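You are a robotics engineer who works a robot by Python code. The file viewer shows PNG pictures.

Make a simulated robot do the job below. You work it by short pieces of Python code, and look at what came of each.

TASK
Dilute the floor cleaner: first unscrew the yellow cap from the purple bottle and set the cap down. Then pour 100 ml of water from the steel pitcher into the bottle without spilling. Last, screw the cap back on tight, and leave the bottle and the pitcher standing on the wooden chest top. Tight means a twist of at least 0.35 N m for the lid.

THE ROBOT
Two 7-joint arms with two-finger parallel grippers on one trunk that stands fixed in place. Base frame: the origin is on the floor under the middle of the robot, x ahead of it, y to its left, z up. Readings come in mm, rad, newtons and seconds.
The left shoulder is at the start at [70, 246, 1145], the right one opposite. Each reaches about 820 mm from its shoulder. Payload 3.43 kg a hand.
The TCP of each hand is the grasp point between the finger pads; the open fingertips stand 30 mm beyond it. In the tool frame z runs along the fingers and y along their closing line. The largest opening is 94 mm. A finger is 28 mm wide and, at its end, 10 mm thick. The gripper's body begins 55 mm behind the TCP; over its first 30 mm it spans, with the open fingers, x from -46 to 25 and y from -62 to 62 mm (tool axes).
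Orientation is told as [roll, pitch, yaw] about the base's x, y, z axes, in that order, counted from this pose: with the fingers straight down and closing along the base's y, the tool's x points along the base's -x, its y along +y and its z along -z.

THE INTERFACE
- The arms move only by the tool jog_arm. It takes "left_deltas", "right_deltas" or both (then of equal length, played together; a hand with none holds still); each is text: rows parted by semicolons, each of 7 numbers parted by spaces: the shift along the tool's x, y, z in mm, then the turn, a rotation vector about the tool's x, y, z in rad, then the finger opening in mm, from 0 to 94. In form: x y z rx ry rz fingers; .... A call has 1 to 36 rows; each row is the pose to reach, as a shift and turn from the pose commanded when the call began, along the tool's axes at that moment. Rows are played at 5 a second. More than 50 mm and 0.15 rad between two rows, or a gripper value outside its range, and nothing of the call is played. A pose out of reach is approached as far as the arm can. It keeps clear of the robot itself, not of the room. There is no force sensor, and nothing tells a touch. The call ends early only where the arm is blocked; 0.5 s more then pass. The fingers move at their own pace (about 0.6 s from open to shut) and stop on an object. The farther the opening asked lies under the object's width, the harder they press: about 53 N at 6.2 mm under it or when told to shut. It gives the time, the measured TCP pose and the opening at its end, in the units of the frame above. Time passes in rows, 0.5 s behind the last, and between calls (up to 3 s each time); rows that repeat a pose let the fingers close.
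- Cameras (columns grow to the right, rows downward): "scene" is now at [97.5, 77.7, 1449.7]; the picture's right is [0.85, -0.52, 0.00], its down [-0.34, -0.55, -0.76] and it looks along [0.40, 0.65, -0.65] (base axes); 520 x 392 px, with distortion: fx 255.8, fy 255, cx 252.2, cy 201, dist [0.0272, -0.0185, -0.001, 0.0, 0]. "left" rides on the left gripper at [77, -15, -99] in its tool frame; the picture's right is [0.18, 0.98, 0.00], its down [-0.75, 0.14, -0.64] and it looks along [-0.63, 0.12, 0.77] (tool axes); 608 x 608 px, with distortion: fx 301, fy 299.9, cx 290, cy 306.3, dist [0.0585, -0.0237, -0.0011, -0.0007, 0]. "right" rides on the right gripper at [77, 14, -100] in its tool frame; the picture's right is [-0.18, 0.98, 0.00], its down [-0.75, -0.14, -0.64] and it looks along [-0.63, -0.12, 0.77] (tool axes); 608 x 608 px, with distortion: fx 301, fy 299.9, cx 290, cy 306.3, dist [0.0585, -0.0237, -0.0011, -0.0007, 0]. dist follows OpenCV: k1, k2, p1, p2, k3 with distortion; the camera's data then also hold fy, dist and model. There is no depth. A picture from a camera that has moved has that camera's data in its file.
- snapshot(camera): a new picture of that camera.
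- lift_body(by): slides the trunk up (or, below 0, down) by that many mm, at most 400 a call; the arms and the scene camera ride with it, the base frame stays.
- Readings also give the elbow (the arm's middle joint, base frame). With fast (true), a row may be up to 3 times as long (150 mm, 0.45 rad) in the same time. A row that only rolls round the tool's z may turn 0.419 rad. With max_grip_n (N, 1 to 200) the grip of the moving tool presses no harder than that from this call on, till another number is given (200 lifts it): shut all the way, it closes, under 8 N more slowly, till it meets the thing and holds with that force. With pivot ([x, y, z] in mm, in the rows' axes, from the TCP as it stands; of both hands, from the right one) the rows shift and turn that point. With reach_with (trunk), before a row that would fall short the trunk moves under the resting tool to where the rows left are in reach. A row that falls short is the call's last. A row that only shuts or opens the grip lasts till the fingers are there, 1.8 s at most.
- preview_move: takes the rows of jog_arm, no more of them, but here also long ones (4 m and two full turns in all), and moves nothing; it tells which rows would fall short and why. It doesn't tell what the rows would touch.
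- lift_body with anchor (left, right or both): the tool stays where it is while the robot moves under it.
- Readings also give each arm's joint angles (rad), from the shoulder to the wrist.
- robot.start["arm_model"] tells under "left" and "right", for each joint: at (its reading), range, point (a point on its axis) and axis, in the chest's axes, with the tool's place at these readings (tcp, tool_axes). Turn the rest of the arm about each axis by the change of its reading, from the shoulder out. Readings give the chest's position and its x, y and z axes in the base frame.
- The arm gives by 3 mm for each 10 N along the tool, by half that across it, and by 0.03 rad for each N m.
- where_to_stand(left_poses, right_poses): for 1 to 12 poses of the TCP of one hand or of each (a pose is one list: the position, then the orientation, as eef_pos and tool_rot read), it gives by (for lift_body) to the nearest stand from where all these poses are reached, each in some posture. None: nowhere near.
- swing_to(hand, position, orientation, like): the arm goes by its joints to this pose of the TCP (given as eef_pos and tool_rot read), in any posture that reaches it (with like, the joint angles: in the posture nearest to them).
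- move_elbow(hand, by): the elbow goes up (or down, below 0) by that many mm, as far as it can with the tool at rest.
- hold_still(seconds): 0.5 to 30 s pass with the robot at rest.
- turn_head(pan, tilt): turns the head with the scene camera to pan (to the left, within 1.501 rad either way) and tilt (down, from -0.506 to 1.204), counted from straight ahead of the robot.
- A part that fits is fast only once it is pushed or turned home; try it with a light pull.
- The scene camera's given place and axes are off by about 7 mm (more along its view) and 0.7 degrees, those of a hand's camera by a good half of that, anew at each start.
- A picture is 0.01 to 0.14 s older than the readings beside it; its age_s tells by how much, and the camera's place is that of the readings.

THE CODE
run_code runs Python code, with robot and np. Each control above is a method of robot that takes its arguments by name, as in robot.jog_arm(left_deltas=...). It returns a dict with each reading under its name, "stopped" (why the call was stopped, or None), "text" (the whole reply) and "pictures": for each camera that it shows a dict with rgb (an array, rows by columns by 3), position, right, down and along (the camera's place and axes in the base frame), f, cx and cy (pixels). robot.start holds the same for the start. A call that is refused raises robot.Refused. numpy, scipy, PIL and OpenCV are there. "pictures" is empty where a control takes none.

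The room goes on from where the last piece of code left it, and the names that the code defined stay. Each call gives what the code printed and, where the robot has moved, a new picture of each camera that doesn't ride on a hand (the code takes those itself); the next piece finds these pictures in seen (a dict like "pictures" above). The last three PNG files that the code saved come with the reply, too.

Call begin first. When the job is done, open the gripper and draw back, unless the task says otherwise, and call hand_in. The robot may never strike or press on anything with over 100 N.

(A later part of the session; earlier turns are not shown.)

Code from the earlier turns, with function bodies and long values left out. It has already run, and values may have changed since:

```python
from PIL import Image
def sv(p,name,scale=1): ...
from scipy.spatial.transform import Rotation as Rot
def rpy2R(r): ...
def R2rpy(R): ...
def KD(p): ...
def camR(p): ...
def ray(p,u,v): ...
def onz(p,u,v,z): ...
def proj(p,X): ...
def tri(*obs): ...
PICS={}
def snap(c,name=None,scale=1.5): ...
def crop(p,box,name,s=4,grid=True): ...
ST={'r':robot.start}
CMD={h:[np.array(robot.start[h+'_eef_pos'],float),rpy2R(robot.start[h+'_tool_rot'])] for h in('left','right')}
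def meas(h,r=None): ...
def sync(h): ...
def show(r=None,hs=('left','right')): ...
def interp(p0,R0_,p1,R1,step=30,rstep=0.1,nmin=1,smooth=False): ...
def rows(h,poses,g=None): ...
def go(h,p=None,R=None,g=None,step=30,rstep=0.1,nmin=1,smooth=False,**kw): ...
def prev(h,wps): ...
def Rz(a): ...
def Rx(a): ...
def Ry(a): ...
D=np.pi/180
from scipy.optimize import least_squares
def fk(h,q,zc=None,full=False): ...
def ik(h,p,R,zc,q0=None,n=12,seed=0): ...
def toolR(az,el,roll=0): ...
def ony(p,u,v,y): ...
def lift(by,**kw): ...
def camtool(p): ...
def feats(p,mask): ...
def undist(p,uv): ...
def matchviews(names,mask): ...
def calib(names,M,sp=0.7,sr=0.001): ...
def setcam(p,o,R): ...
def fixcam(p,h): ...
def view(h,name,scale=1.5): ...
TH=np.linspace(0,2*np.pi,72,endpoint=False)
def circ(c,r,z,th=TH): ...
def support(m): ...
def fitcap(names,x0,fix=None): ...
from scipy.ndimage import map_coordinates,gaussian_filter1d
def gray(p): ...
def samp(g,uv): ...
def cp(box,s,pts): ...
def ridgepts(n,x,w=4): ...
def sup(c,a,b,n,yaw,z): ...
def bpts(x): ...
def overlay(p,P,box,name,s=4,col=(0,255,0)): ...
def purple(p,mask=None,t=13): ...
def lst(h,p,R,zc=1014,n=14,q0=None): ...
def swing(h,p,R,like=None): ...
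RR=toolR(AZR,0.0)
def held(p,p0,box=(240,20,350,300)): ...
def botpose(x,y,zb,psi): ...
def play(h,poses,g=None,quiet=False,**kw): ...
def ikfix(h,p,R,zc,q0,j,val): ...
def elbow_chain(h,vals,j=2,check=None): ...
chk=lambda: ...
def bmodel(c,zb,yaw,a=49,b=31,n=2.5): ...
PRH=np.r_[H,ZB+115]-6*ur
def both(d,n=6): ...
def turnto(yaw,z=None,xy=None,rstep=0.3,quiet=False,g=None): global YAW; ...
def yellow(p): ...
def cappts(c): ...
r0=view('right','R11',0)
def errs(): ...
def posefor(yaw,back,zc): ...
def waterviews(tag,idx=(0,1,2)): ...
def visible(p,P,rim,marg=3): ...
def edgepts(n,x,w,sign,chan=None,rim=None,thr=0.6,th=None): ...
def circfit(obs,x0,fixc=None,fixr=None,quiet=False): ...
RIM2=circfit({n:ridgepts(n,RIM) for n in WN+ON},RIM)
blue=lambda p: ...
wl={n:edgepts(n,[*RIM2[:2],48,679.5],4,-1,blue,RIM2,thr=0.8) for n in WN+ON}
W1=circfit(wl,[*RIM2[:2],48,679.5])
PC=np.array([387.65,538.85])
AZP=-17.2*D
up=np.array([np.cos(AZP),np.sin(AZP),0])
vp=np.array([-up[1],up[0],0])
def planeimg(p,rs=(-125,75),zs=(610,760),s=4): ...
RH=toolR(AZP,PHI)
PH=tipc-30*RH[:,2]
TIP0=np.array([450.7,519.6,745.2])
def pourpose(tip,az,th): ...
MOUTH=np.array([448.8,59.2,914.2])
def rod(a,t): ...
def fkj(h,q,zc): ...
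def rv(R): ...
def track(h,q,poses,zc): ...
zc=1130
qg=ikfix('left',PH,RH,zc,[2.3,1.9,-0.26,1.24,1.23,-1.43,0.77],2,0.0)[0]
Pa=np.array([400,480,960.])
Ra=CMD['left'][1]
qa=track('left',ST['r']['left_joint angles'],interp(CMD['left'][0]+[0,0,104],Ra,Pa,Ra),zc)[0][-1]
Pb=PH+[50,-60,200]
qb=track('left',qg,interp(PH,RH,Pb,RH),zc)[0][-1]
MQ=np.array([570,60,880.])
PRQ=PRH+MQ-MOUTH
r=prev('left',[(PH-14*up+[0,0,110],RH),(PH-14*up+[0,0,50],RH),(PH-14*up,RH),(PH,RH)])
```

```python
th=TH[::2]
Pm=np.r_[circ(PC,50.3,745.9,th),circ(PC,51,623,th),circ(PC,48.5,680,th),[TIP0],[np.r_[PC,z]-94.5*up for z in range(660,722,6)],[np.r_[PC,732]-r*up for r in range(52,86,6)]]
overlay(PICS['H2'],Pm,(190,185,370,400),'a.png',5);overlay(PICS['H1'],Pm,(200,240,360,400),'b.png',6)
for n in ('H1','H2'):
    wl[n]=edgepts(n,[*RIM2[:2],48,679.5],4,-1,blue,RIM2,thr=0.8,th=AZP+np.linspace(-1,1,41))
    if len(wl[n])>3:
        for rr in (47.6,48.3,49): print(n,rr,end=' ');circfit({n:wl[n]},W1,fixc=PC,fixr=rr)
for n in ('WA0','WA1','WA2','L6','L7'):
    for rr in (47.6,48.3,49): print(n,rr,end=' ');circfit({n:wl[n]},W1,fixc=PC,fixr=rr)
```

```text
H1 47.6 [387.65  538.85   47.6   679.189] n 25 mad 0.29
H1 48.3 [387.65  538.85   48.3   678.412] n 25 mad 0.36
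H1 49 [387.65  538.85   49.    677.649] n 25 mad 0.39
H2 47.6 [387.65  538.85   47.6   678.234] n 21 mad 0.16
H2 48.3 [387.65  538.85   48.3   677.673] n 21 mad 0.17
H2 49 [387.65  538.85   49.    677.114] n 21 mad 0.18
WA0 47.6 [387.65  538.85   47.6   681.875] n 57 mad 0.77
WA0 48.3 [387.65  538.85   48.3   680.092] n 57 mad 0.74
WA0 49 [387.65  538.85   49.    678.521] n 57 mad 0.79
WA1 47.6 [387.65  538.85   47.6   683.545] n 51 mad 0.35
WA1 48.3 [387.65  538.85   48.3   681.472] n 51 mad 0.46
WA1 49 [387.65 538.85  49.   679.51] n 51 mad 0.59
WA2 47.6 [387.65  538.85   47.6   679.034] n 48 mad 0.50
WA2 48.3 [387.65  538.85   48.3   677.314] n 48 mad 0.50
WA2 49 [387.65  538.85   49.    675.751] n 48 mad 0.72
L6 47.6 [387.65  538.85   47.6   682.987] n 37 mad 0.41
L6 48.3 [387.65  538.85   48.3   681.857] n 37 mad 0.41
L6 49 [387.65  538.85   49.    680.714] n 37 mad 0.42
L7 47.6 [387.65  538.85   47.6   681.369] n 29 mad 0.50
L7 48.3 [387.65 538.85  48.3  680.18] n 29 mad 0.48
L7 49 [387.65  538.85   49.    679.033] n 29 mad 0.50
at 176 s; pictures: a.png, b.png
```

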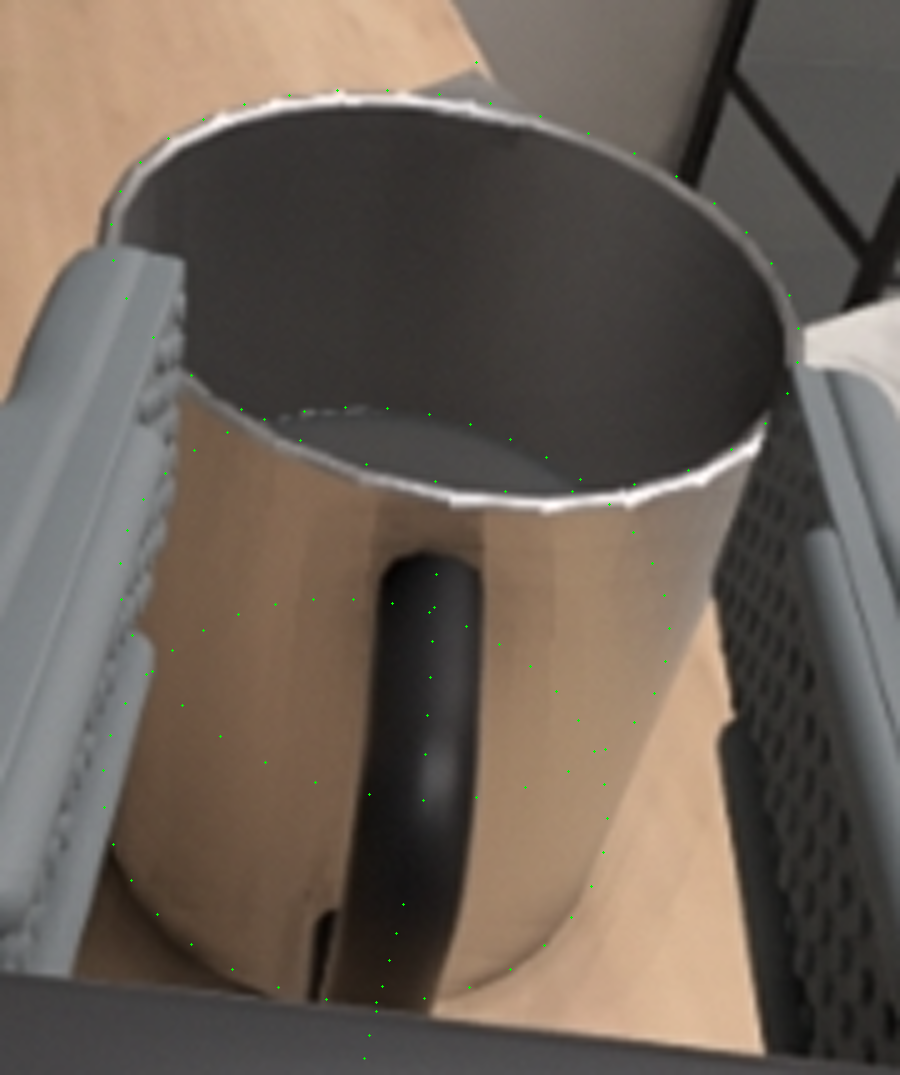

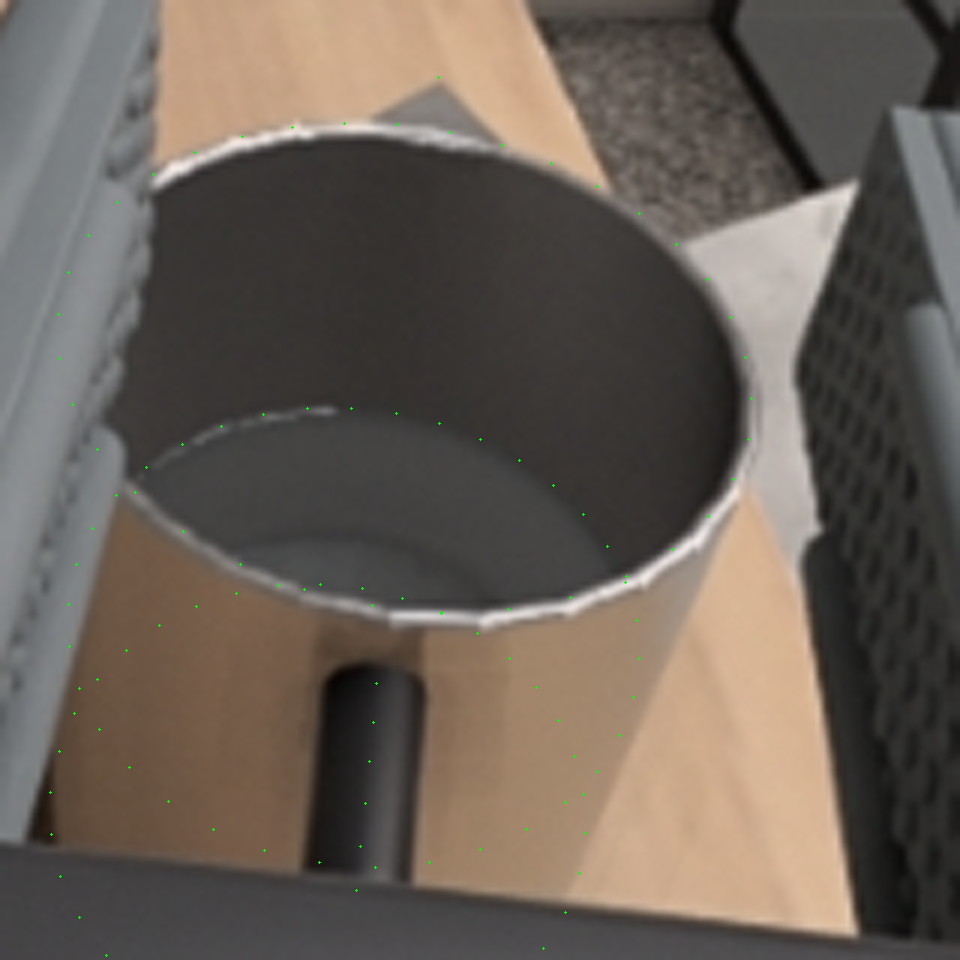

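```python
go('left',PH-14*up+[0,0,0],RH,smooth=True,step=15)
view('left','H3',0)
go('left',PH,RH,smooth=True,step=6,g=30)
a=view('left','H4',0)
go('left',g=20,nmin=2,quiet=True)
go('left',g=0,nmin=5)
b=view('left','H5',0)
Image.fromarray(np.hstack([a['rgb'][60:400,130:450],b['rgb'][60:400,130:450]])).resize((1280,680)).save('a.png')
s=view('scene','S4',0);crop(s,(130,140,310,260),'b.png',5)
```

```text
t 177.7 stopped None chest [0.2, -0.2, 1128.7]
  left [289.9 569.3 724.4] [0.039, 1.487, 2.877] open 55.9 q [2.204, 2.077, 0.03, 1.232, 0.915, -1.361, 0.871] elb [-28.6, 500.4, 1021.3] err [-0.091 -0.304 -0.515] [-0.004 -0.002 -0.003]
t 179.0 stopped None chest [0.2, -0.2, 1128.7]
  left [303.6 565.5 723.8] [0.043, 1.487, 2.88] open 29.9 q [2.244, 2.07, 0.009, 1.239, 0.904, -1.323, 0.857] elb [-17.9, 500.6, 1015.3] err [ 0.235  0.036 -1.115] [-0.004 -0.002 -0.004]
t 181.7 stopped None chest [0.3, 0.1, 1128.7]
  left [302.2 565.6 723.7] [0.046, 1.485, 2.884] open 17.7 q [2.239, 2.068, 0.012, 1.243, 0.906, -1.321, 0.855] elb [-20.9, 500.9, 1018.7] err [-1.165  0.136 -1.215] [-0.004 -0.    -0.003]
at 182 s; pictures: scene, a.png, b.png
```

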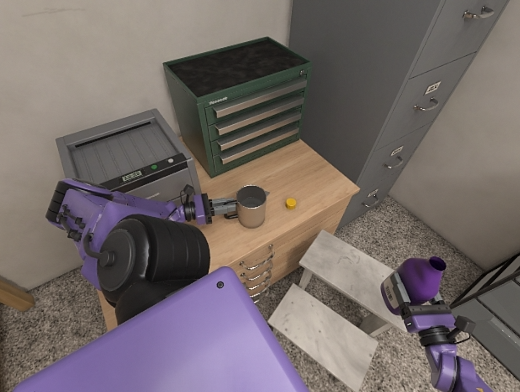

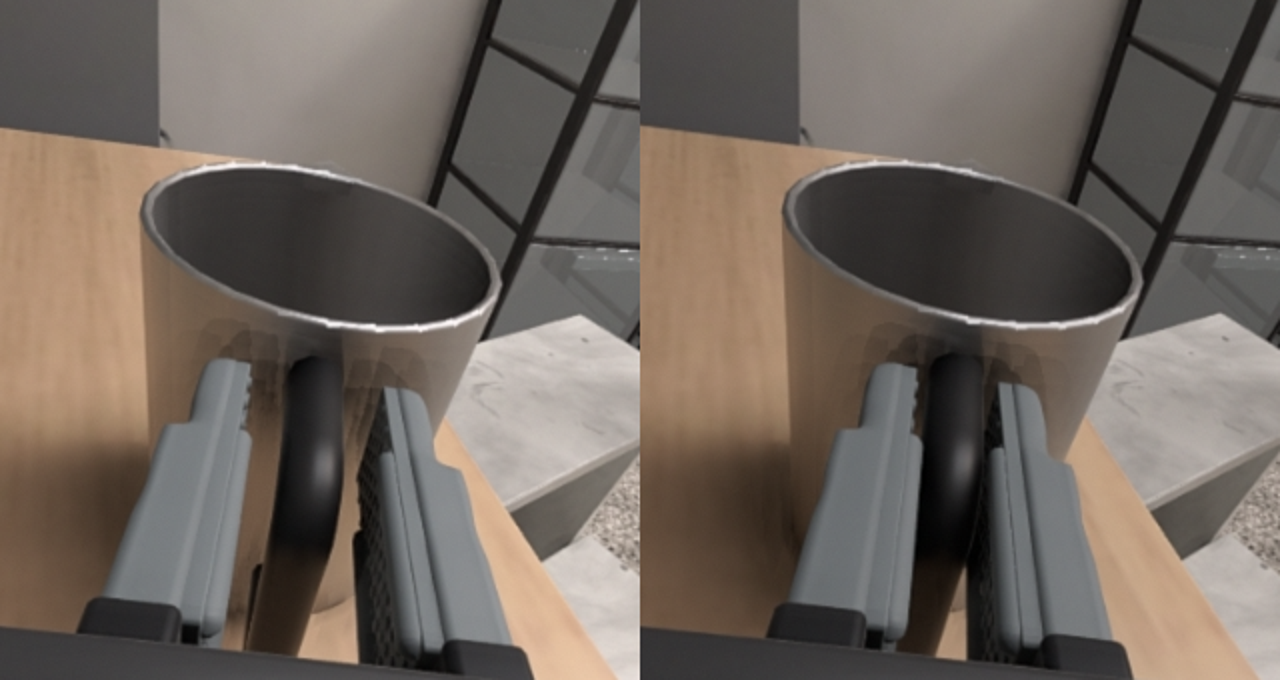

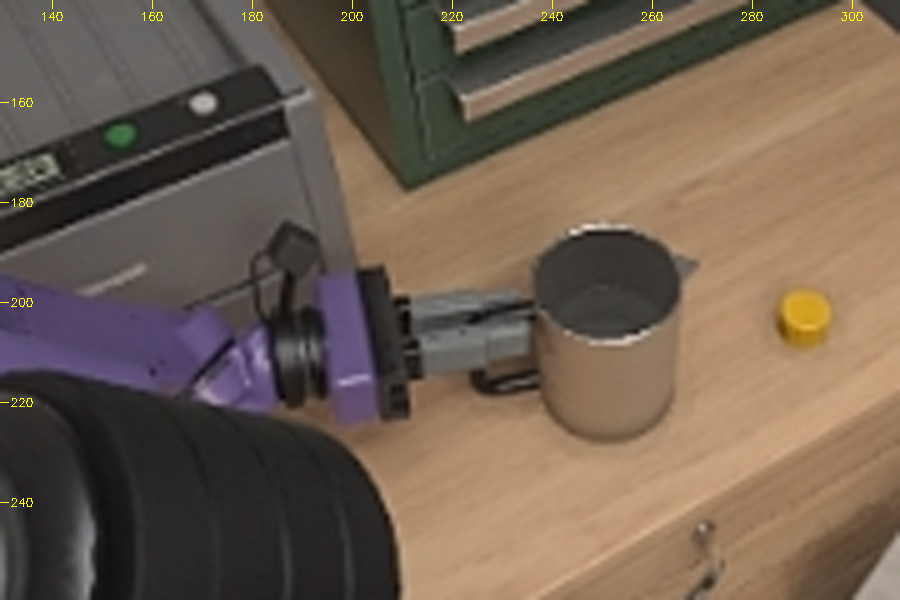

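```python
def nom(p): return np.array(p['position0']),np.stack([p['right0'],p['down0'],p['along0']],1)
LV=[p for p in PICS.values() if p.get('hand')=='left']
CTm=np.mean([p['tcp'][1].T@(nom(p)[0]-p['tcp'][0]) for p in LV],0)
CRm=Rot.from_matrix([p['tcp'][1].T@nom(p)[1] for p in LV]).mean().as_matrix();print(len(LV),CTm)
def toolpose(p):
    o,R=nom(p);U,_,V=np.linalg.svd(R);Rt=U@V@CRm.T;return o-Rt@CTm,Rt
# pitcher frame: origin rim centre, x to the spout, z up
F0=(np.r_[PC,745.9],np.stack([up,vp,[0,0,1]],1))
def rimedges(p,F,r=49.5,w=3.5):
    g=gray(p);out=[]
    C=proj(p,F[0]+circ([0,0],r,0)@F[1].T)
    for k in range(len(C)):
        t=C[(k+1)%len(C)]-C[k-1];t/=np.linalg.norm(t);n=np.array([t[1],-t[0]])
        if n@(C[k]-C.mean(0))<0:n=-n
        s=np.linspace(-w*2,w*2,57);v=samp(g,C[k]+s[:,None]*n);d=gaussian_filter1d(v,1.5,order=1)
        ks=[i for i in range(2,55) if d[i]>=d[i-1] and d[i]>d[i+1] and d[i]>max(1.5,0.3*d.max())]
        if ks:
            i=ks[0];f=0.5*(d[i-1]-d[i+1])/(d[i-1]-2*d[i]+d[i+1]);out.append(C[k]+(s[i]+f*(s[1]-s[0]))*n)
    return np.array(out)
def rimfit(p,F,dof=(0,1,2,3,4),r=49.5):
    for it in range(2):
        E=rimedges(p,F,r);d=undist(p,E)@camR(p).T;o=p['position']
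        def mk(x):
            y=np.zeros(6);y[list(dof)]=x;return F[0]+F[1]@y[:3],F[1]@Rot.from_rotvec(y[3:]/100).as_matrix()
        def f(x):
            c,R=mk(x);dl=d@R;ol=R.T@(o-c);t=-ol[2]/dl[:,2];X=ol+dl*t[:,None];ne=np.linalg.norm(X[:,:2],axis=1)
            u=X/ne[:,None];nn=np.cross(np.c_[-u[:,1],u[:,0],u[:,2]],dl);nn/=np.linalg.norm(nn,axis=1)[:,None]
            return (ne-r)*np.abs((u*nn).sum(1))/t*300
        s=least_squares(f,np.zeros(len(dof)),loss='cauchy',f_scale=0.4);F=mk(s.x)
    return F,np.median(np.abs(s.fun))
def rel(p,F):
    P,R=toolpose(p);return R.T@(F[0]-P),R.T@F[1]
def ab(p,G):
    P,R=toolpose(p);return P+R@G[0],R@G[1]
def tiltof(R): return np.degrees(np.arctan2(-R[2,0],R[2,2])),np.degrees(np.arcsin(R[2,1]))
for n in ('H3','H4','H5'):
    F,m=rimfit(PICS[n],F0);print(n,F[0],np.round(tiltof(F[1]),2),round(m,2))
G5=rel(PICS['H5'],F);GT=rel(PICS['H4'],F0)   # as fitted, and as known from the survey
def slip(p):
    F,m=rimfit(p,ab(p,G5));G=rel(p,F)
    print('  slip mm',np.round(G5[1].T@(G[0]-G5[0]),2),'deg',np.round(Rot.from_matrix(G5[1].T@G[1]).as_rotvec()/D,2),'tilt',np.round(tiltof(F[1]),2),'rim',np.round(F[0],1),'mad %.2f'%m);return F
for dz in (3,7,13,22):
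    r=go('left',PH+[0,0,dz],RH,nmin=3,smooth=True,quiet=True);print(dz,errs()[:62])
    p=view('left','H6',0);F=slip(p)
    if abs(r['left_opening']-17.7)>0.6 or abs(tiltof(F[1])[0])>5:break
robot.hold_still(seconds=3);p=view('left','H6',1.2);F=slip(p)
```

```text
45 [ 76.974 -14.158 -99.509]
H3 [388.849 538.055 742.901] [ 0.34 -0.02] 0.16
H4 [388.702 539.681 743.382] [0.21 0.05] 0.21
H5 [389.117 539.589 743.463] [0.31 0.04] 0.17
3 l dp [ 1.3 -0.4 -0.9] dr(mrad) [-3.  1.  4.] o 17.7 | r dp [-1
  slip mm [ 0.39 -0.04 -2.  ] deg [ 0.01  1.35 -0.  ] tilt [1.82 0.  ] rim [389.6 537.6 745.2] mad 0.17
7 l dp [-0.1 -1.1 -0.2] dr(mrad) [-3.  1.  2.] o 17.7 | r dp [-1
  slip mm [ 1.36 -0.02 -4.56] deg [-0.04  2.81  0.  ] tilt [3.27 0.03] rim [390.8 538.3 746.2] mad 0.19
13 l dp [-0.1 -0.4 -0.1] dr(mrad) [-3.  3. -2.] o 17.7 | r dp [-1
  slip mm [ 2.34 -0.05 -9.07] deg [0.03 5.58 0.02] tilt [5.98 0.19] rim [393.1 537.6 747.9] mad 0.15
  slip mm [ 2.52  0.02 -9.38] deg [-0.    5.76  0.05] tilt [6.09 0.16] rim [393.3 537.6 747.9] mad 0.16
at 188 s; pictures: scene, H6.png
```

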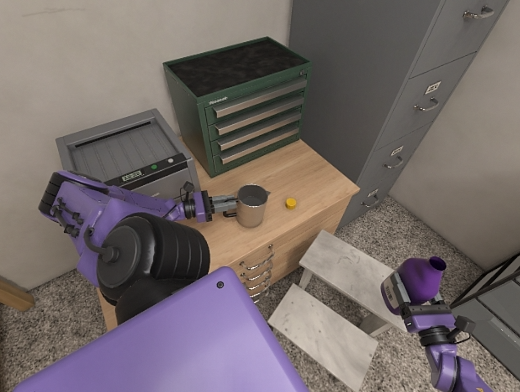

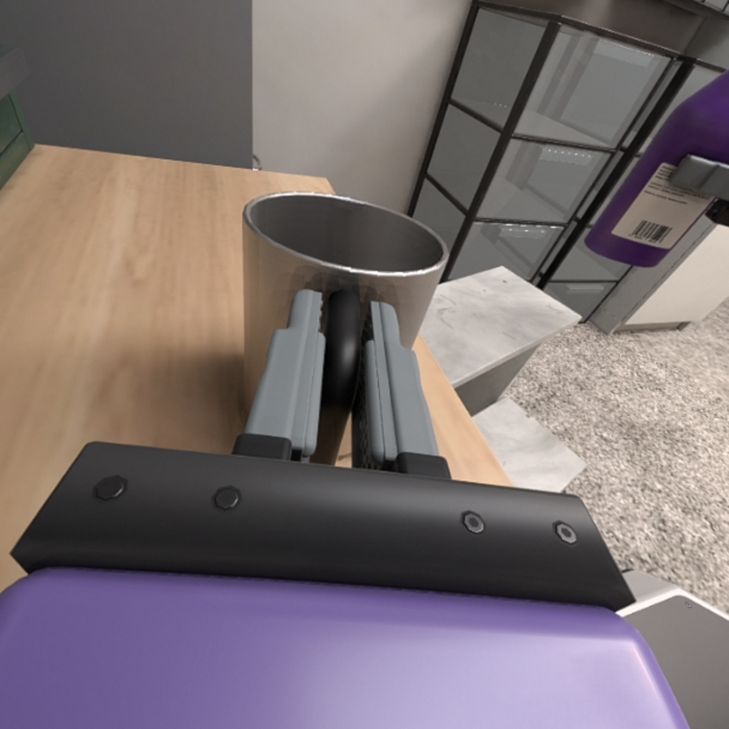

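```python
for dz in (8,3,0,-1):
    r=go('left',PH+[0,0,dz],RH,nmin=3,smooth=True,quiet=True);print(dz,errs()[:62])
    p=view('left','H6',0);F=slip(p)
go('left',g=30,nmin=4,quiet=True)
p=view('left','H7',0);F=slip(p)
Fb,_=rimfit(PICS['H4'],F0);shift=F[0]-Fb[0];print('moved',shift)
```

```text
8 l dp [-0.5  1.1  0.9] dr(mrad) [-4. -2. -0.] o 17.7 | r dp [-2
  slip mm [ 1.9   0.18 -6.61] deg [0.04 4.08 0.03] tilt [4.34 0.15] rim [391.9 538.1 747.2] mad 0.18
3 l dp [-0.3 -0.5  0.4] dr(mrad) [-5. -4. -1.] o 17.7 | r dp [-1
  slip mm [ 0.94  0.2  -3.41] deg [0.04 2.17 0.  ] tilt [2.38 0.1 ] rim [391.1 538.8 745.1] mad 0.19
0 l dp [-1.6  0.3  0.8] dr(mrad) [-5. -1. -2.] o 17.7 | r dp [-2
  slip mm [ 0.29  0.21 -1.2 ] deg [ 0.    0.88 -0.  ] tilt [ 1.06 -0.02] rim [389.7 539.  744.5] mad 0.18
-1 l dp [-1.1 -0.6  1.5] dr(mrad) [-5. -1. -0.] o 17.7 | r dp [-2
  slip mm [ 0.12  0.21 -0.42] deg [-0.05  0.35 -0.  ] tilt [0.46 0.03] rim [390.4 538.6 743.7] mad 0.19
  slip mm [-0.58 -0.01 -0.16] deg [-0.02 -0.05  0.  ] tilt [0.09 0.05] rim [390.  538.6 743.4] mad 0.19
moved [ 1.316 -1.047  0.049]
at 192 s; pictures: scene
```

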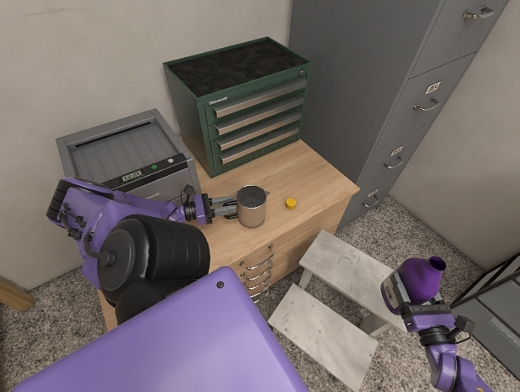

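```python
PC2=PC+[1.2,-0.8]
tipc=np.r_[PC2,699.5]-54.8*up+0.3*vp
PH2=tipc-30*RH[:,2];print(PH2)
prev('left',[(PH2,RH)])
go('left',PH2-3*up,RH,smooth=True,step=8,quiet=True)
go('left',PH2,RH,nmin=2)
F0=(np.r_[PC2,745.9],F0[1])
a=view('left','H8',0);Fa,m=rimfit(a,(F0[0]-[0,0,2],F0[1]));print(Fa[0],tiltof(Fa[1]),m)
go('left',g=21,nmin=2,quiet=True)
go('left',g=0,nmin=5)
b=view('left','H9',0);F,m=rimfit(b,Fa);print(F[0],tiltof(F[1]),m)
G5=rel(b,F)
o0=ST['r']['left_opening']
for dz in (3,7,12):
    r=go('left',PH2+[0,0,dz],RH,nmin=3,smooth=True,quiet=True);print(dz,errs()[:62])
    p=view('left','H10',0);F=slip(p);print('  tool err',toolpose(p)[0]-CMD['left'][0],1000*rv(toolpose(p)[1]@RH.T))
    if abs(r['left_opening']-o0)>0.8 or abs(tiltof(F[1])[0])>5:break
Image.fromarray(np.hstack([b['rgb'][30:370,130:450],p['rgb'][30:370,130:450]])).resize((1280,680)).save('a.png')
s=view('scene','S4',0);crop(s,(130,140,310,260),'b.png',5)
```

```text
[308.04  563.379 702.115]
every row is in reach
t 194.5 stopped None chest [0.2, -0.2, 1128.4]
  left [306.5 562.7 702.6] [0.05, 1.485, 2.889] open 29.6 q [2.391, 2.105, -0.106, 1.148, 0.874, -1.339, 0.873] elb [-9.4, 492.4, 997.5] err [-1.54  -0.679  0.485] [-0.005 -0.    -0.002]
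[390.159 539.803 744.151] (np.float64(0.274536699782255), np.float64(0.012540973864698386)) 0.2200340994720147
t 197.0 stopped None chest [0.1, -0.2, 1128.4]
  left [307. 563. 703.] [0.041, 1.487, 2.88] open 17.9 q [2.391, 2.103, -0.105, 1.148, 0.873, -1.339, 0.873] elb [-9.4, 492.4, 997.5] err [-1.04  -0.379  0.885] [-0.004 -0.002 -0.002]
[390.156 539.847 744.069] (np.float64(0.2550418275580741), np.float64(-0.007695468180654669)) 0.2053415418817518
3 l dp [ 0.7  0.8 -0.9] dr(mrad) [-3.  7. -3.] o 17.9 | r dp [-0
  slip mm [ 0.02 -0.01 -0.01] deg [-0.02 -0.02 -0.  ] tilt [ 0.51 -0.18] rim [390.3 538.6 744.2] mad 0.19
  tool err [ 1.641  0.807 -0.912] [-5.146  4.23  -1.428]
7 l dp [-0.  -1.4 -0.4] dr(mrad) [-4.  7.  2.] o 18.4 | r dp [-0
  slip mm [ 0.82  0.17 -2.46] deg [-0.18  1.5   0.  ] tilt [ 2.32 -0.28] rim [390.9 538.7 745.5] mad 0.20
  tool err [ 1.33   1.081 -0.696] [-2.566  8.756 -1.986]
12 l dp [-0.2 -0.4 -1.2] dr(mrad) [1. 3. 1.] o 18.4 | r dp [-0.8 
  slip mm [ 2.56  0.12 -6.34] deg [-0.15  3.3  -0.  ] tilt [4.   0.01] rim [391.3 537.8 747.6] mad 0.31
  tool err [0.206 0.756 0.142] [ 1.064  5.312 -0.025]
at 200 s; pictures: scene, a.png, b.png
```

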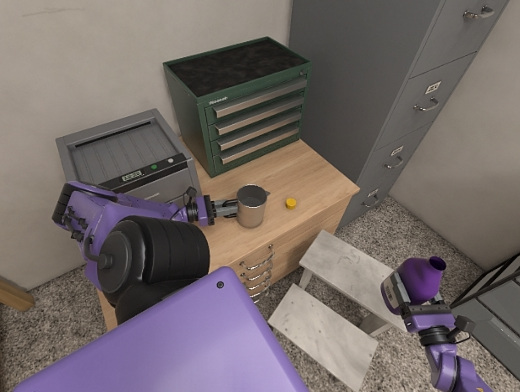

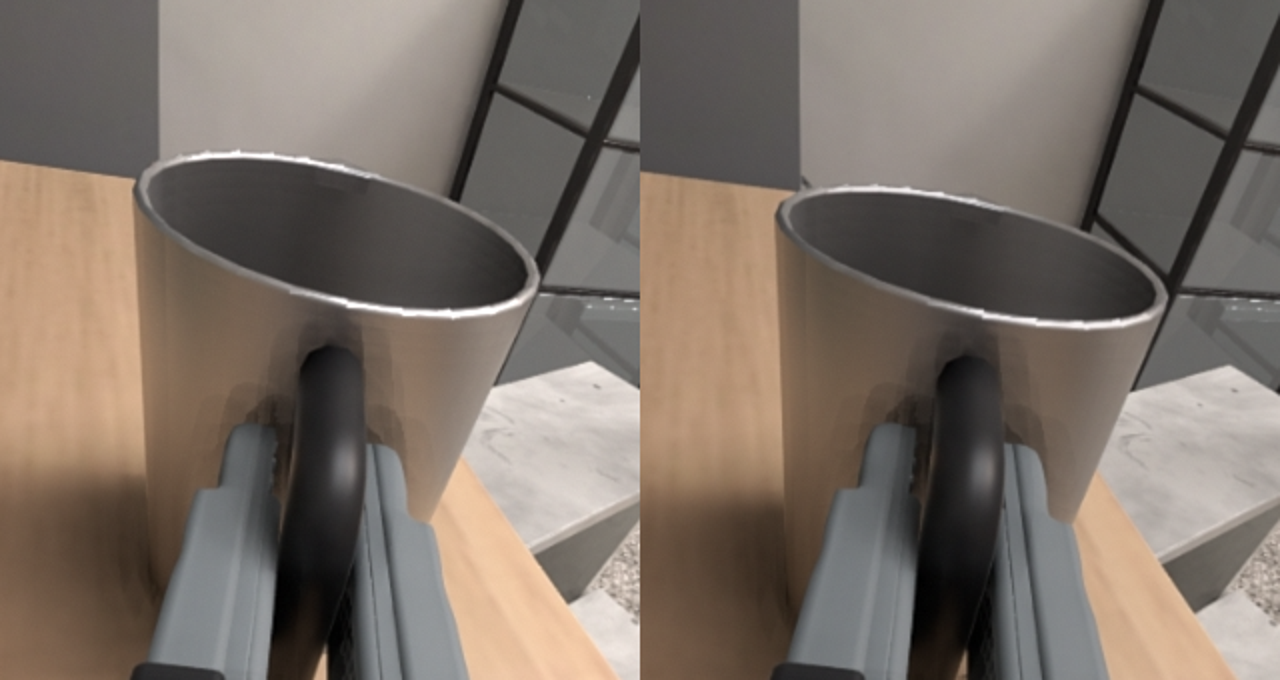

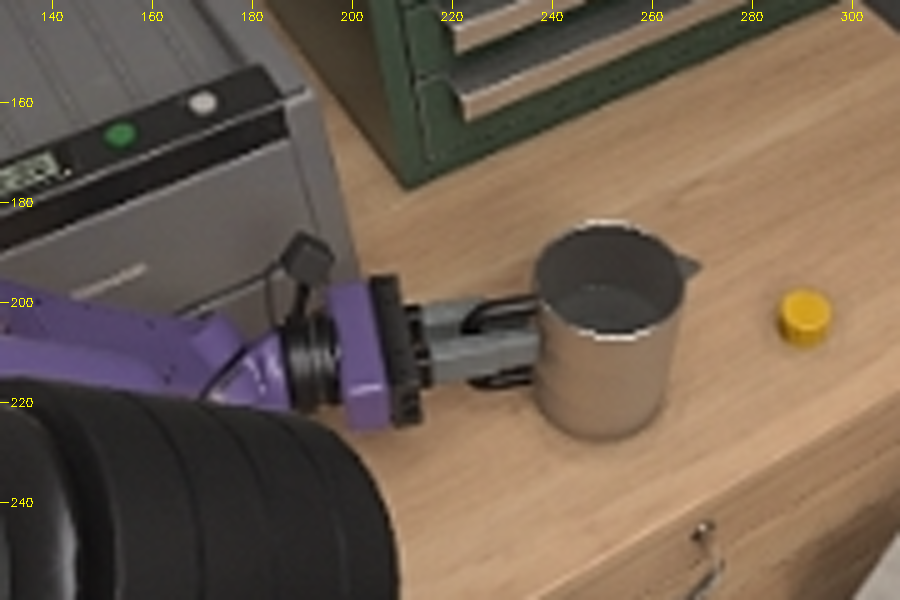

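```python
for dz in (7,3,0,-1.5):
    r=go('left',PH2+[0,0,dz],RH,nmin=3,smooth=True,quiet=True);print(dz,errs()[:62])
    p=view('left','H10',0);F=slip(p)
go('left',g=26,nmin=4,quiet=True)
p=view('left','H11',0);F=slip(p);print('moved',F[0]-Fa[0])
PC3=PC2+(F[0]-Fa[0])[:2]
PHI=0.;RH=toolR(AZP,PHI)
def gp(r,z=711.): return np.r_[PC3,z]-(r+30)*up+0.3*vp
go('left',gp(58),RH,smooth=True,step=6,rstep=0.03)
p=view('left','H11',0);Fa,m=rimfit(p,F);print(Fa[0],tiltof(Fa[1]),m,toolpose(p)[0]-CMD['left'][0])
def nearrim(p,F):
    G,m=rimfit(p,F,dof=(0,1));return G
for rr in (54,52,50.5,49):
    go('left',gp(rr),RH,nmin=2,quiet=True)
    p=view('left','H12',0);G=nearrim(p,Fa);print(rr,'pitcher moved',np.round((G[0]-Fa[0])@up,2),'tool',np.round((toolpose(p)[0]-CMD['left'][0])@up,2),errs()[:50])
crop(p,(170,20,420,330),'a.png',3)
```

```text
7 l dp [-1.2 -0.7  3. ] dr(mrad) [ -4. -14.  -1.] o 17.8 | r dp 
  slip mm [-3.58  2.44 -3.49] deg [1.33 2.92 0.  ] tilt [2.49 1.45] rim [385.  541.6 751.6] mad 0.24
3 l dp [-0.7 -0.1  1.7] dr(mrad) [ -4. -15.   2.] o 18.1 | r dp 
  slip mm [ 1.02  0.27 -3.63] deg [-0.18  2.22  0.01] tilt [1.82 0.18] rim [387.7 537.8 745.7] mad 0.20
0 l dp [-1.7  0.6  2.7] dr(mrad) [-3. -9. -2.] o 18.1 | r dp [-1
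  slip mm [ 0.13  0.16 -0.87] deg [-0.19  0.54 -0.  ] tilt [ 0.37 -0.02] rim [388.4 538.4 745.2] mad 0.21
-1.5 l dp [-1.6  0.6  4.2] dr(mrad) [-3. -9. -1.] o 17.7 | r dp [-0
  slip mm [ 0.09  0.12 -0.76] deg [-0.18  0.48 -0.  ] tilt [ 0.37 -0.01] rim [388.6 538.4 745.2] mad 0.21
  slip mm [-1.57  0.93  2.74] deg [-0.34 -0.05  0.  ] tilt [ 0.34 -0.03] rim [387.2 538.5 744.4] mad 0.21
moved [-2.934 -1.346  0.281]
t 205.6 stopped None chest [0.3, -0.6, 1128.2]
  left [300.9 562.6 711.3] [0.767, 1.566, -2.675] open 26.3 q [2.409, 2.15, -0.087, 1.115, 0.892, -1.445, 0.915] elb [-12.0, 487.8, 990.0] err [-1.041 -0.413  0.3  ] [-0.002  0.004 -0.   ]
[388.879 537.546 744.372] (np.float64(0.3588661872841243), np.float64(0.05062599082036664)) 0.22560782049138822 [ 0.853 -0.401  0.993]
54 pitcher moved -2.34 tool -0.11 l dp [ 0.6 -0.1 -0.2] dr(mrad) [-2.  1. -2.] o 26.
52 pitcher moved -4.67 tool -0.97 l dp [-0.6 -0.  -0.3] dr(mrad) [-1.  0. -2.] o 26.
50.5 pitcher moved -2.63 tool 0.45 l dp [-1.1 -0.5  0.6] dr(mrad) [-2.  1. -2.] o 26.
49 pitcher moved -0.09 tool 1.29 l dp [-0.7  0.7  0.8] dr(mrad) [-2.  1. -1.] o 26.
at 208 s; pictures: scene, a.png
```

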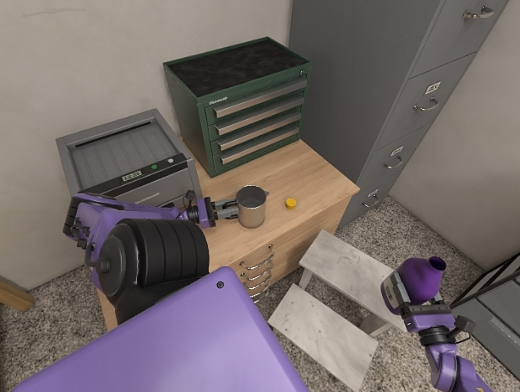

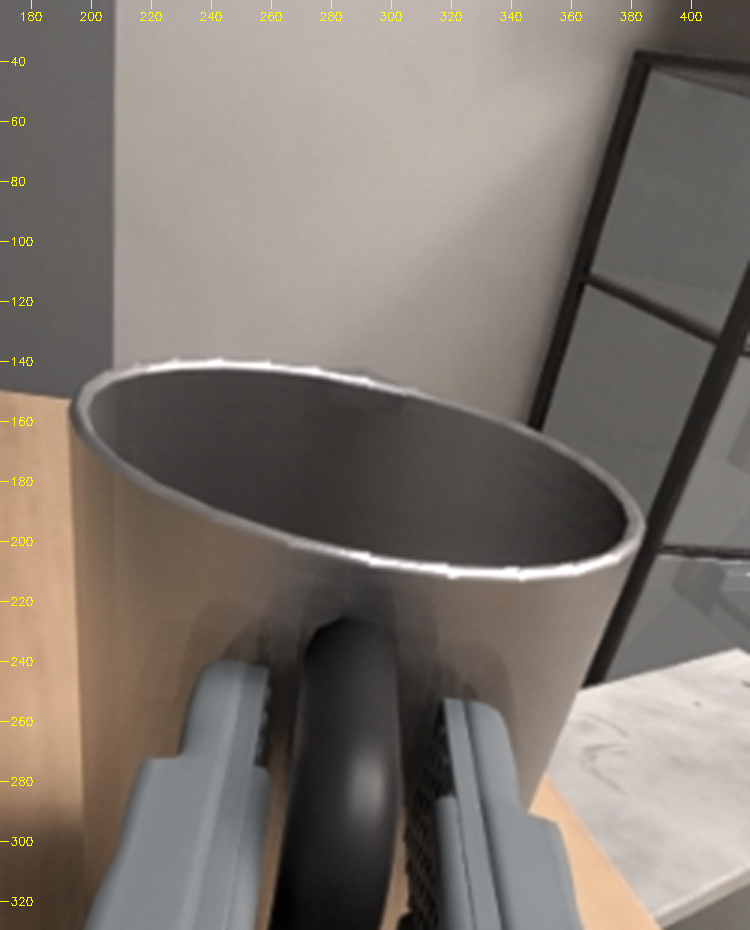

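```python
def dist(p):
    F,m=rimfit(p,Fa);G=rel(p,F);return np.round(G[0],2),np.round(F[0],1),np.round(tiltof(F[1]),1),round(m,2)
print('58',dist(PICS['H11']));print('49',dist(PICS['H12']))
go('left',g=22,nmin=2,quiet=True)
for rr in (47.5,46):
    go('left',gp(rr),RH,nmin=2,quiet=True)
    p=view('left','H13',0);print(rr,dist(p),errs()[:50])
```

```text
58 (array([32.52, -1.55, 89.6 ]), array([388.9, 537.5, 744.4]), array([0.4, 0.1]), np.float64(0.23))
49 (array([32.2 , -1.46, 80.79]), array([389.4, 537.8, 744.2]), array([0.2, 0. ]), np.float64(0.22))
47.5 (array([32.01, -0.52, 81.16]), array([389.2, 538.1, 743.9]), array([ 0.4, -0.1]), np.float64(0.19)) l dp [-0.5  0.8  1. ] dr(mrad) [-2. -0.  1.] o 21.
46 (array([32.23, -0.49, 81.1 ]), array([390.3, 536.3, 743.2]), array([ 0.4, -0.1]), np.float64(0.21)) l dp [-0.9  0.9 -0.7] dr(mrad) [-3. -1.  1.] o 21.
at 211 s; pictures: scene
```

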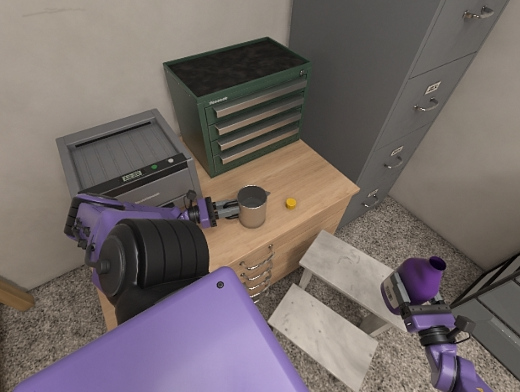

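```python
PH3=gp(46)
go('left',g=0,nmin=5)
b=view('left','H14',0);F,m=rimfit(b,Fa);print(F[0],tiltof(F[1]),m)
G5=rel(b,F);o0=ST['r']['left_opening']
e0=rv(toolpose(b)[1]@RH.T)@vp*1000;print(e0)
for dz in (3,6,10,15,20):
    r=go('left',PH3+[0,0,dz],RH,nmin=3,smooth=True,quiet=True);print(dz,errs()[:62])
    p=view('left','H15',0);F=slip(p);print('  pitch give mrad',rv(toolpose(p)[1]@RH.T)@vp*1000-e0)
    if abs(r['left_opening']-o0)>1 or abs(tiltof(F[1])[0])>6:break
Image.fromarray(np.hstack([b['rgb'][30:370,130:450],p['rgb'][30:370,130:450]])).resize((1280,680)).save('a.png')
s=view('scene','S4',0);crop(s,(130,140,310,260),'b.png',5)
```

```text
t 212.9 stopped None chest [-0.0, -0.7, 1128.2]
  left [313.  560.1 710.2] [2.445, 1.566, -0.996] open 18.1 q [2.442, 2.15, -0.101, 1.119, 0.881, -1.417, 0.904] elb [-10.4, 487.3, 984.2] err [-0.404  0.636 -0.8  ] [-0.004 -0.003  0.001]
[390.876 535.419 743.19 ] (np.float64(0.4515295632519231), np.float64(-0.10545528895440116)) 0.2258056961614891
-1.5663005684313362
3 l dp [ 0.7 -0.8 -2.4] dr(mrad) [-2.  4. -3.] o 18.1 | r dp [-1
  slip mm [ 0.03  0.   -0.01] deg [-0.  0. -0.] tilt [ 0.84 -0.12] rim [391.3 536.  743.9] mad 0.23
  pitch give mrad 6.7486834803398725
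6 l dp [ 0.9  0.  -1.3] dr(mrad) [-1. 10.  1.] o 18.1 | r dp [-1
  slip mm [ 0.38 -0.04 -1.5 ] deg [-0.12  0.99 -0.  ] tilt [ 2.11 -0.19] rim [393.2 535.6 745.2] mad 0.22
  pitch give mrad 11.745540092891739
10 l dp [ 0.9  1.2 -0.7] dr(mrad) [ 0. 11. -0.] o 18.1 | r dp [-0
  slip mm [ 0.49 -0.16 -1.81] deg [-0.1   1.12 -0.  ] tilt [ 2.45 -0.17] rim [393.4 537.2 748.9] mad 0.24
  pitch give mrad 15.44876779640876
15 l dp [ 0.1 -0.7 -0.9] dr(mrad) [1. 8. 1.] o 18.1 | r dp [-0.8 
  slip mm [ 0.43 -0.17 -1.81] deg [-0.1   1.14 -0.  ] tilt [ 2.12 -0.05] rim [392.3 535.3 754. ] mad 0.23
  pitch give mrad 9.123387793828611
20 l dp [ 0.3  0.  -1.4] dr(mrad) [ 1.  1. -1.] o 18.1 | r dp [-0
  slip mm [ 0.44 -0.19 -1.83] deg [-0.08  1.17 -0.  ] tilt [ 1.76 -0.  ] rim [392.1 536.1 761. ] mad 0.21
  pitch give mrad 2.37985077871409
at 218 s; pictures: scene, a.png, b.png
```

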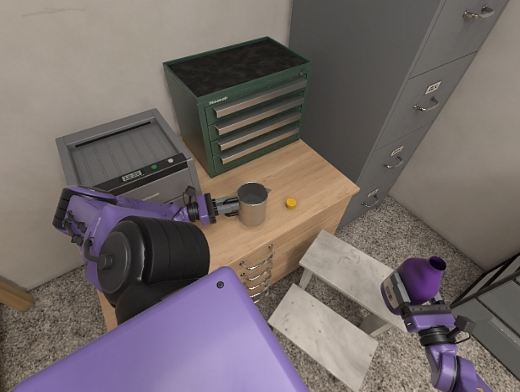

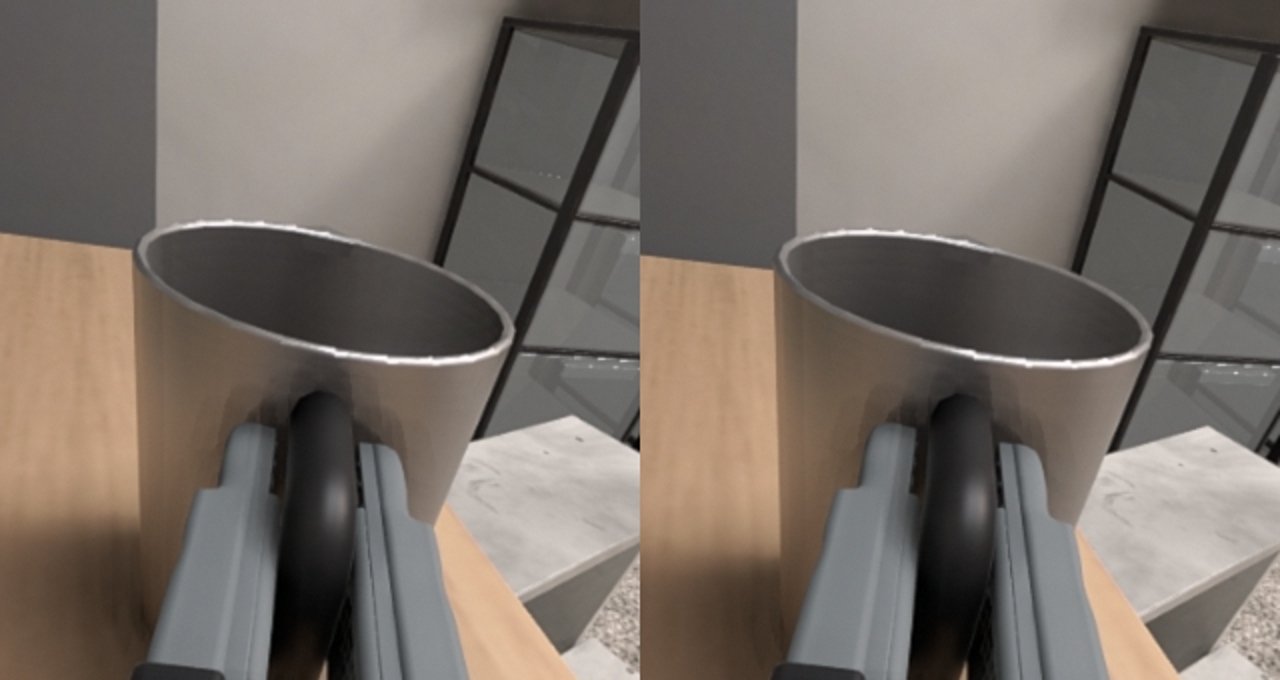

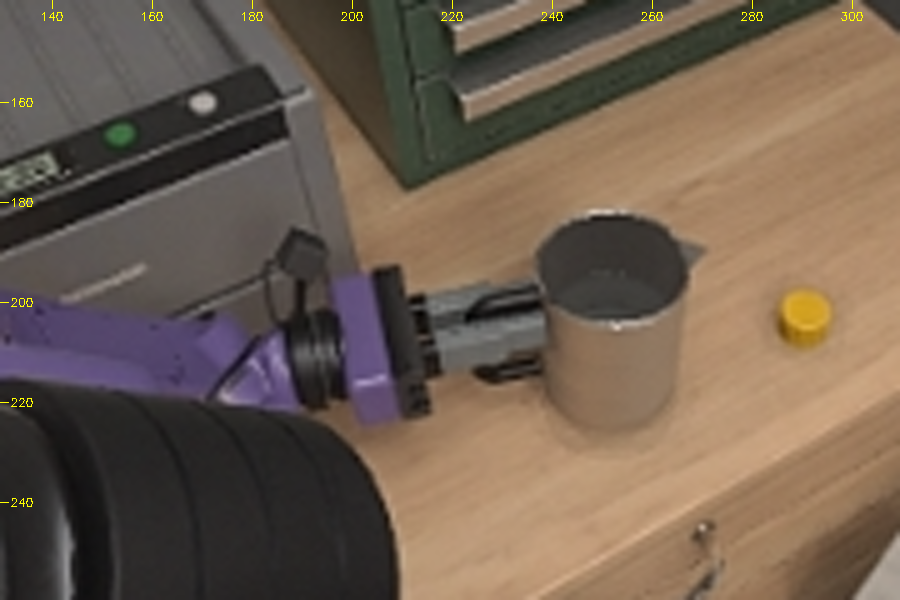

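```python
robot.hold_still(seconds=8);F=slip(view('left','H15',0))
play('left',[(PH3+[0,0,z],RH) for z in (12,28,12,28,12,28,20,20)],quiet=True);print(errs()[:62])
robot.hold_still(seconds=3);F=slip(view('left','H15',0))
go('left',PH3+[0,0,45],smooth=True,step=10,quiet=True);print(errs()[:62])
robot.hold_still(seconds=3);F=slip(view('left','H15',0))
```

```text
slip mm [ 0.45 -0.2  -1.92] deg [-0.11  1.22 -0.  ] tilt [ 1.77 -0.01] rim [392.3 536.1 761.1] mad 0.22
l dp [-0.8  0.   0.3] dr(mrad) [ 2.  0. -1.] o 18.1 | r dp [-0
  slip mm [ 0.48 -0.21 -1.97] deg [-0.12  1.25  0.  ] tilt [ 1.8  -0.02] rim [391.7 535.6 761.4] mad 0.23
l dp [-0.5  0.8 -0.4] dr(mrad) [2. 0. 1.] o 18.1 | r dp [-0.6 
  slip mm [ 0.42 -0.26 -1.98] deg [-0.09  1.27 -0.  ] tilt [1.85 0.1 ] rim [392.7 534.2 786.5] mad 0.20
at 236 s; pictures: scene
```

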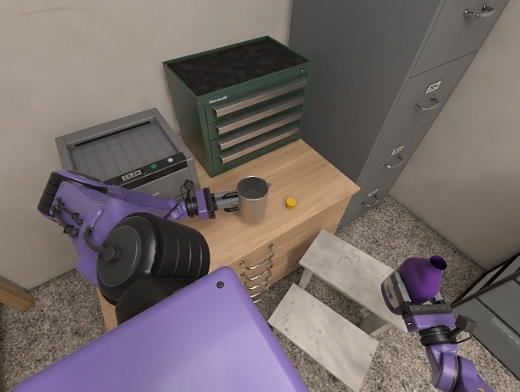

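```python
p=PICS['H15'];Gf=rel(p,F)
BIAS=np.array([-0.7,-0.7,2.2])   # fit -> survey, in pitcher axes
def tipin(G): return G[0]+G[1]@(BIAS+[65.9,0,-0.7])
TIPt=tipin(Gf);SAG=1.27*D;print(TIPt)
def pourpose(tip,az,th):
    R=toolR(az,th-SAG);return np.array(tip)-R@TIPt,R
RIN=49.;HIN=120.
xs=np.linspace(-1,1,2001)[1:-1];wid=2*np.sqrt(1-xs**2)
def vol(th,gap=0,R=None):
    R=R or RIN
    h=np.clip(HIN-gap-(1-xs)*R*np.tan(th),0,None);return (h*wid).sum()*(xs[1]-xs[0])*R*R/1000
V0=np.pi*RIN**2*(HIN-66.4)/1000;print('V0',V0)
print([(t,round(vol(t*D))) for t in range(52,68)])
AZQ=-80*D;uq=np.array([np.cos(AZQ),np.sin(AZQ),0]);vq=np.array([-uq[1],uq[0],0])
ks=[(PH3+[0,0,120],RH),pourpose([520,330,900],-50*D,0),pourpose(MQ-75*uq+[0,0,35],AZQ,0),pourpose(MQ-45*uq+[0,0,30],AZQ,25*D),pourpose(MQ-5*uq+[0,0,20],AZQ,45*D),pourpose(MQ+[0,0,4],AZQ,52*D),pourpose(MQ+[0,0,4],AZQ,66*D)]
r=prev('left',ks)
r=robot.turn_head(pan=0.25,tilt=0.87);ST['r']=r
```

```text
[ 29.772   1.05  146.989]
V0 404.3028683240234
[(52, 432), (53, 416), (54, 399), (55, 383), (56, 366), (57, 350), (58, 334), (59, 318), (60, 303), (61, 288), (62, 273), (63, 258), (64, 244), (65, 230), (66, 216), (67, 202)]
every row is in reach
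at 237 s; pictures: scene
```

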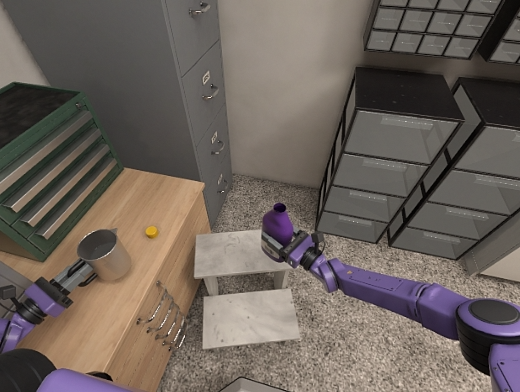

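```python
for P,R in ks[:3]:
    r=go('left',P,R,smooth=True,step=18,rstep=0.06)
    p=view('left','P0',0);F=slip(p)
    if r['stopped'] or abs(tiltof(F[1])[0])>5:break
sv(p,'a.png',1.4)
s=view('scene','S5',0);crop(s,(120,120,340,300),'b.png',4)
view('right','R15',1.0)
```

```text
t 239.0 stopped None chest [2.2, 1.8, 1125.7]
  left [313.  560.4 830. ] [-0.514, 1.567, 2.326] open 18.1 q [1.655, 2.075, 0.613, 1.609, 0.983, -1.244, 0.829] elb [-51.7, 508.9, 1092.1] err [-0.404  0.936 -1.   ] [ 0.003  0.003 -0.001]
  slip mm [ 0.44 -0.25 -1.99] deg [-0.1   1.27 -0.  ] tilt [ 1.97 -0.11] rim [390.3 536.  861.7] mad 0.23
t 242.4 stopped None chest [1.4, 1.2, 1129.5]
  left [427.3 441.1 867.2] [3.114, 1.55, -0.9] open 18.1 q [1.728, 1.618, 0.602, 1.534, 0.908, -1.4, 1.054] elb [78.3, 537.5, 1107.5] err [ 0.531 -1.642  0.222] [0.001 0.001 0.   ]
  slip mm [ 0.83 -0.14 -2.01] deg [-0.16  1.24 -0.  ] tilt [0.63 0.03] rim [480.4 380.6 900.1] mad 0.17
t 246.0 stopped None chest [1.2, -0.2, 1128.6]
  left [532.7 278.5 881.3] [3.11, 1.547, -1.424] open 18.1 q [1.578, 0.96, 0.723, 1.246, 1.082, -1.63, 1.244] elb [251.7, 472.1, 1110.3] err [ 0.093  0.387 -0.678] [-0.002  0.     0.004]
  slip mm [-1.03 -0.27 -1.27] deg [-0.34  1.43  0.  ] tilt [ 0.53 -0.27] rim [547.4 200.8 914.6] mad 0.10
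at 246 s; pictures: scene, a.png, b.png, R15.png
```

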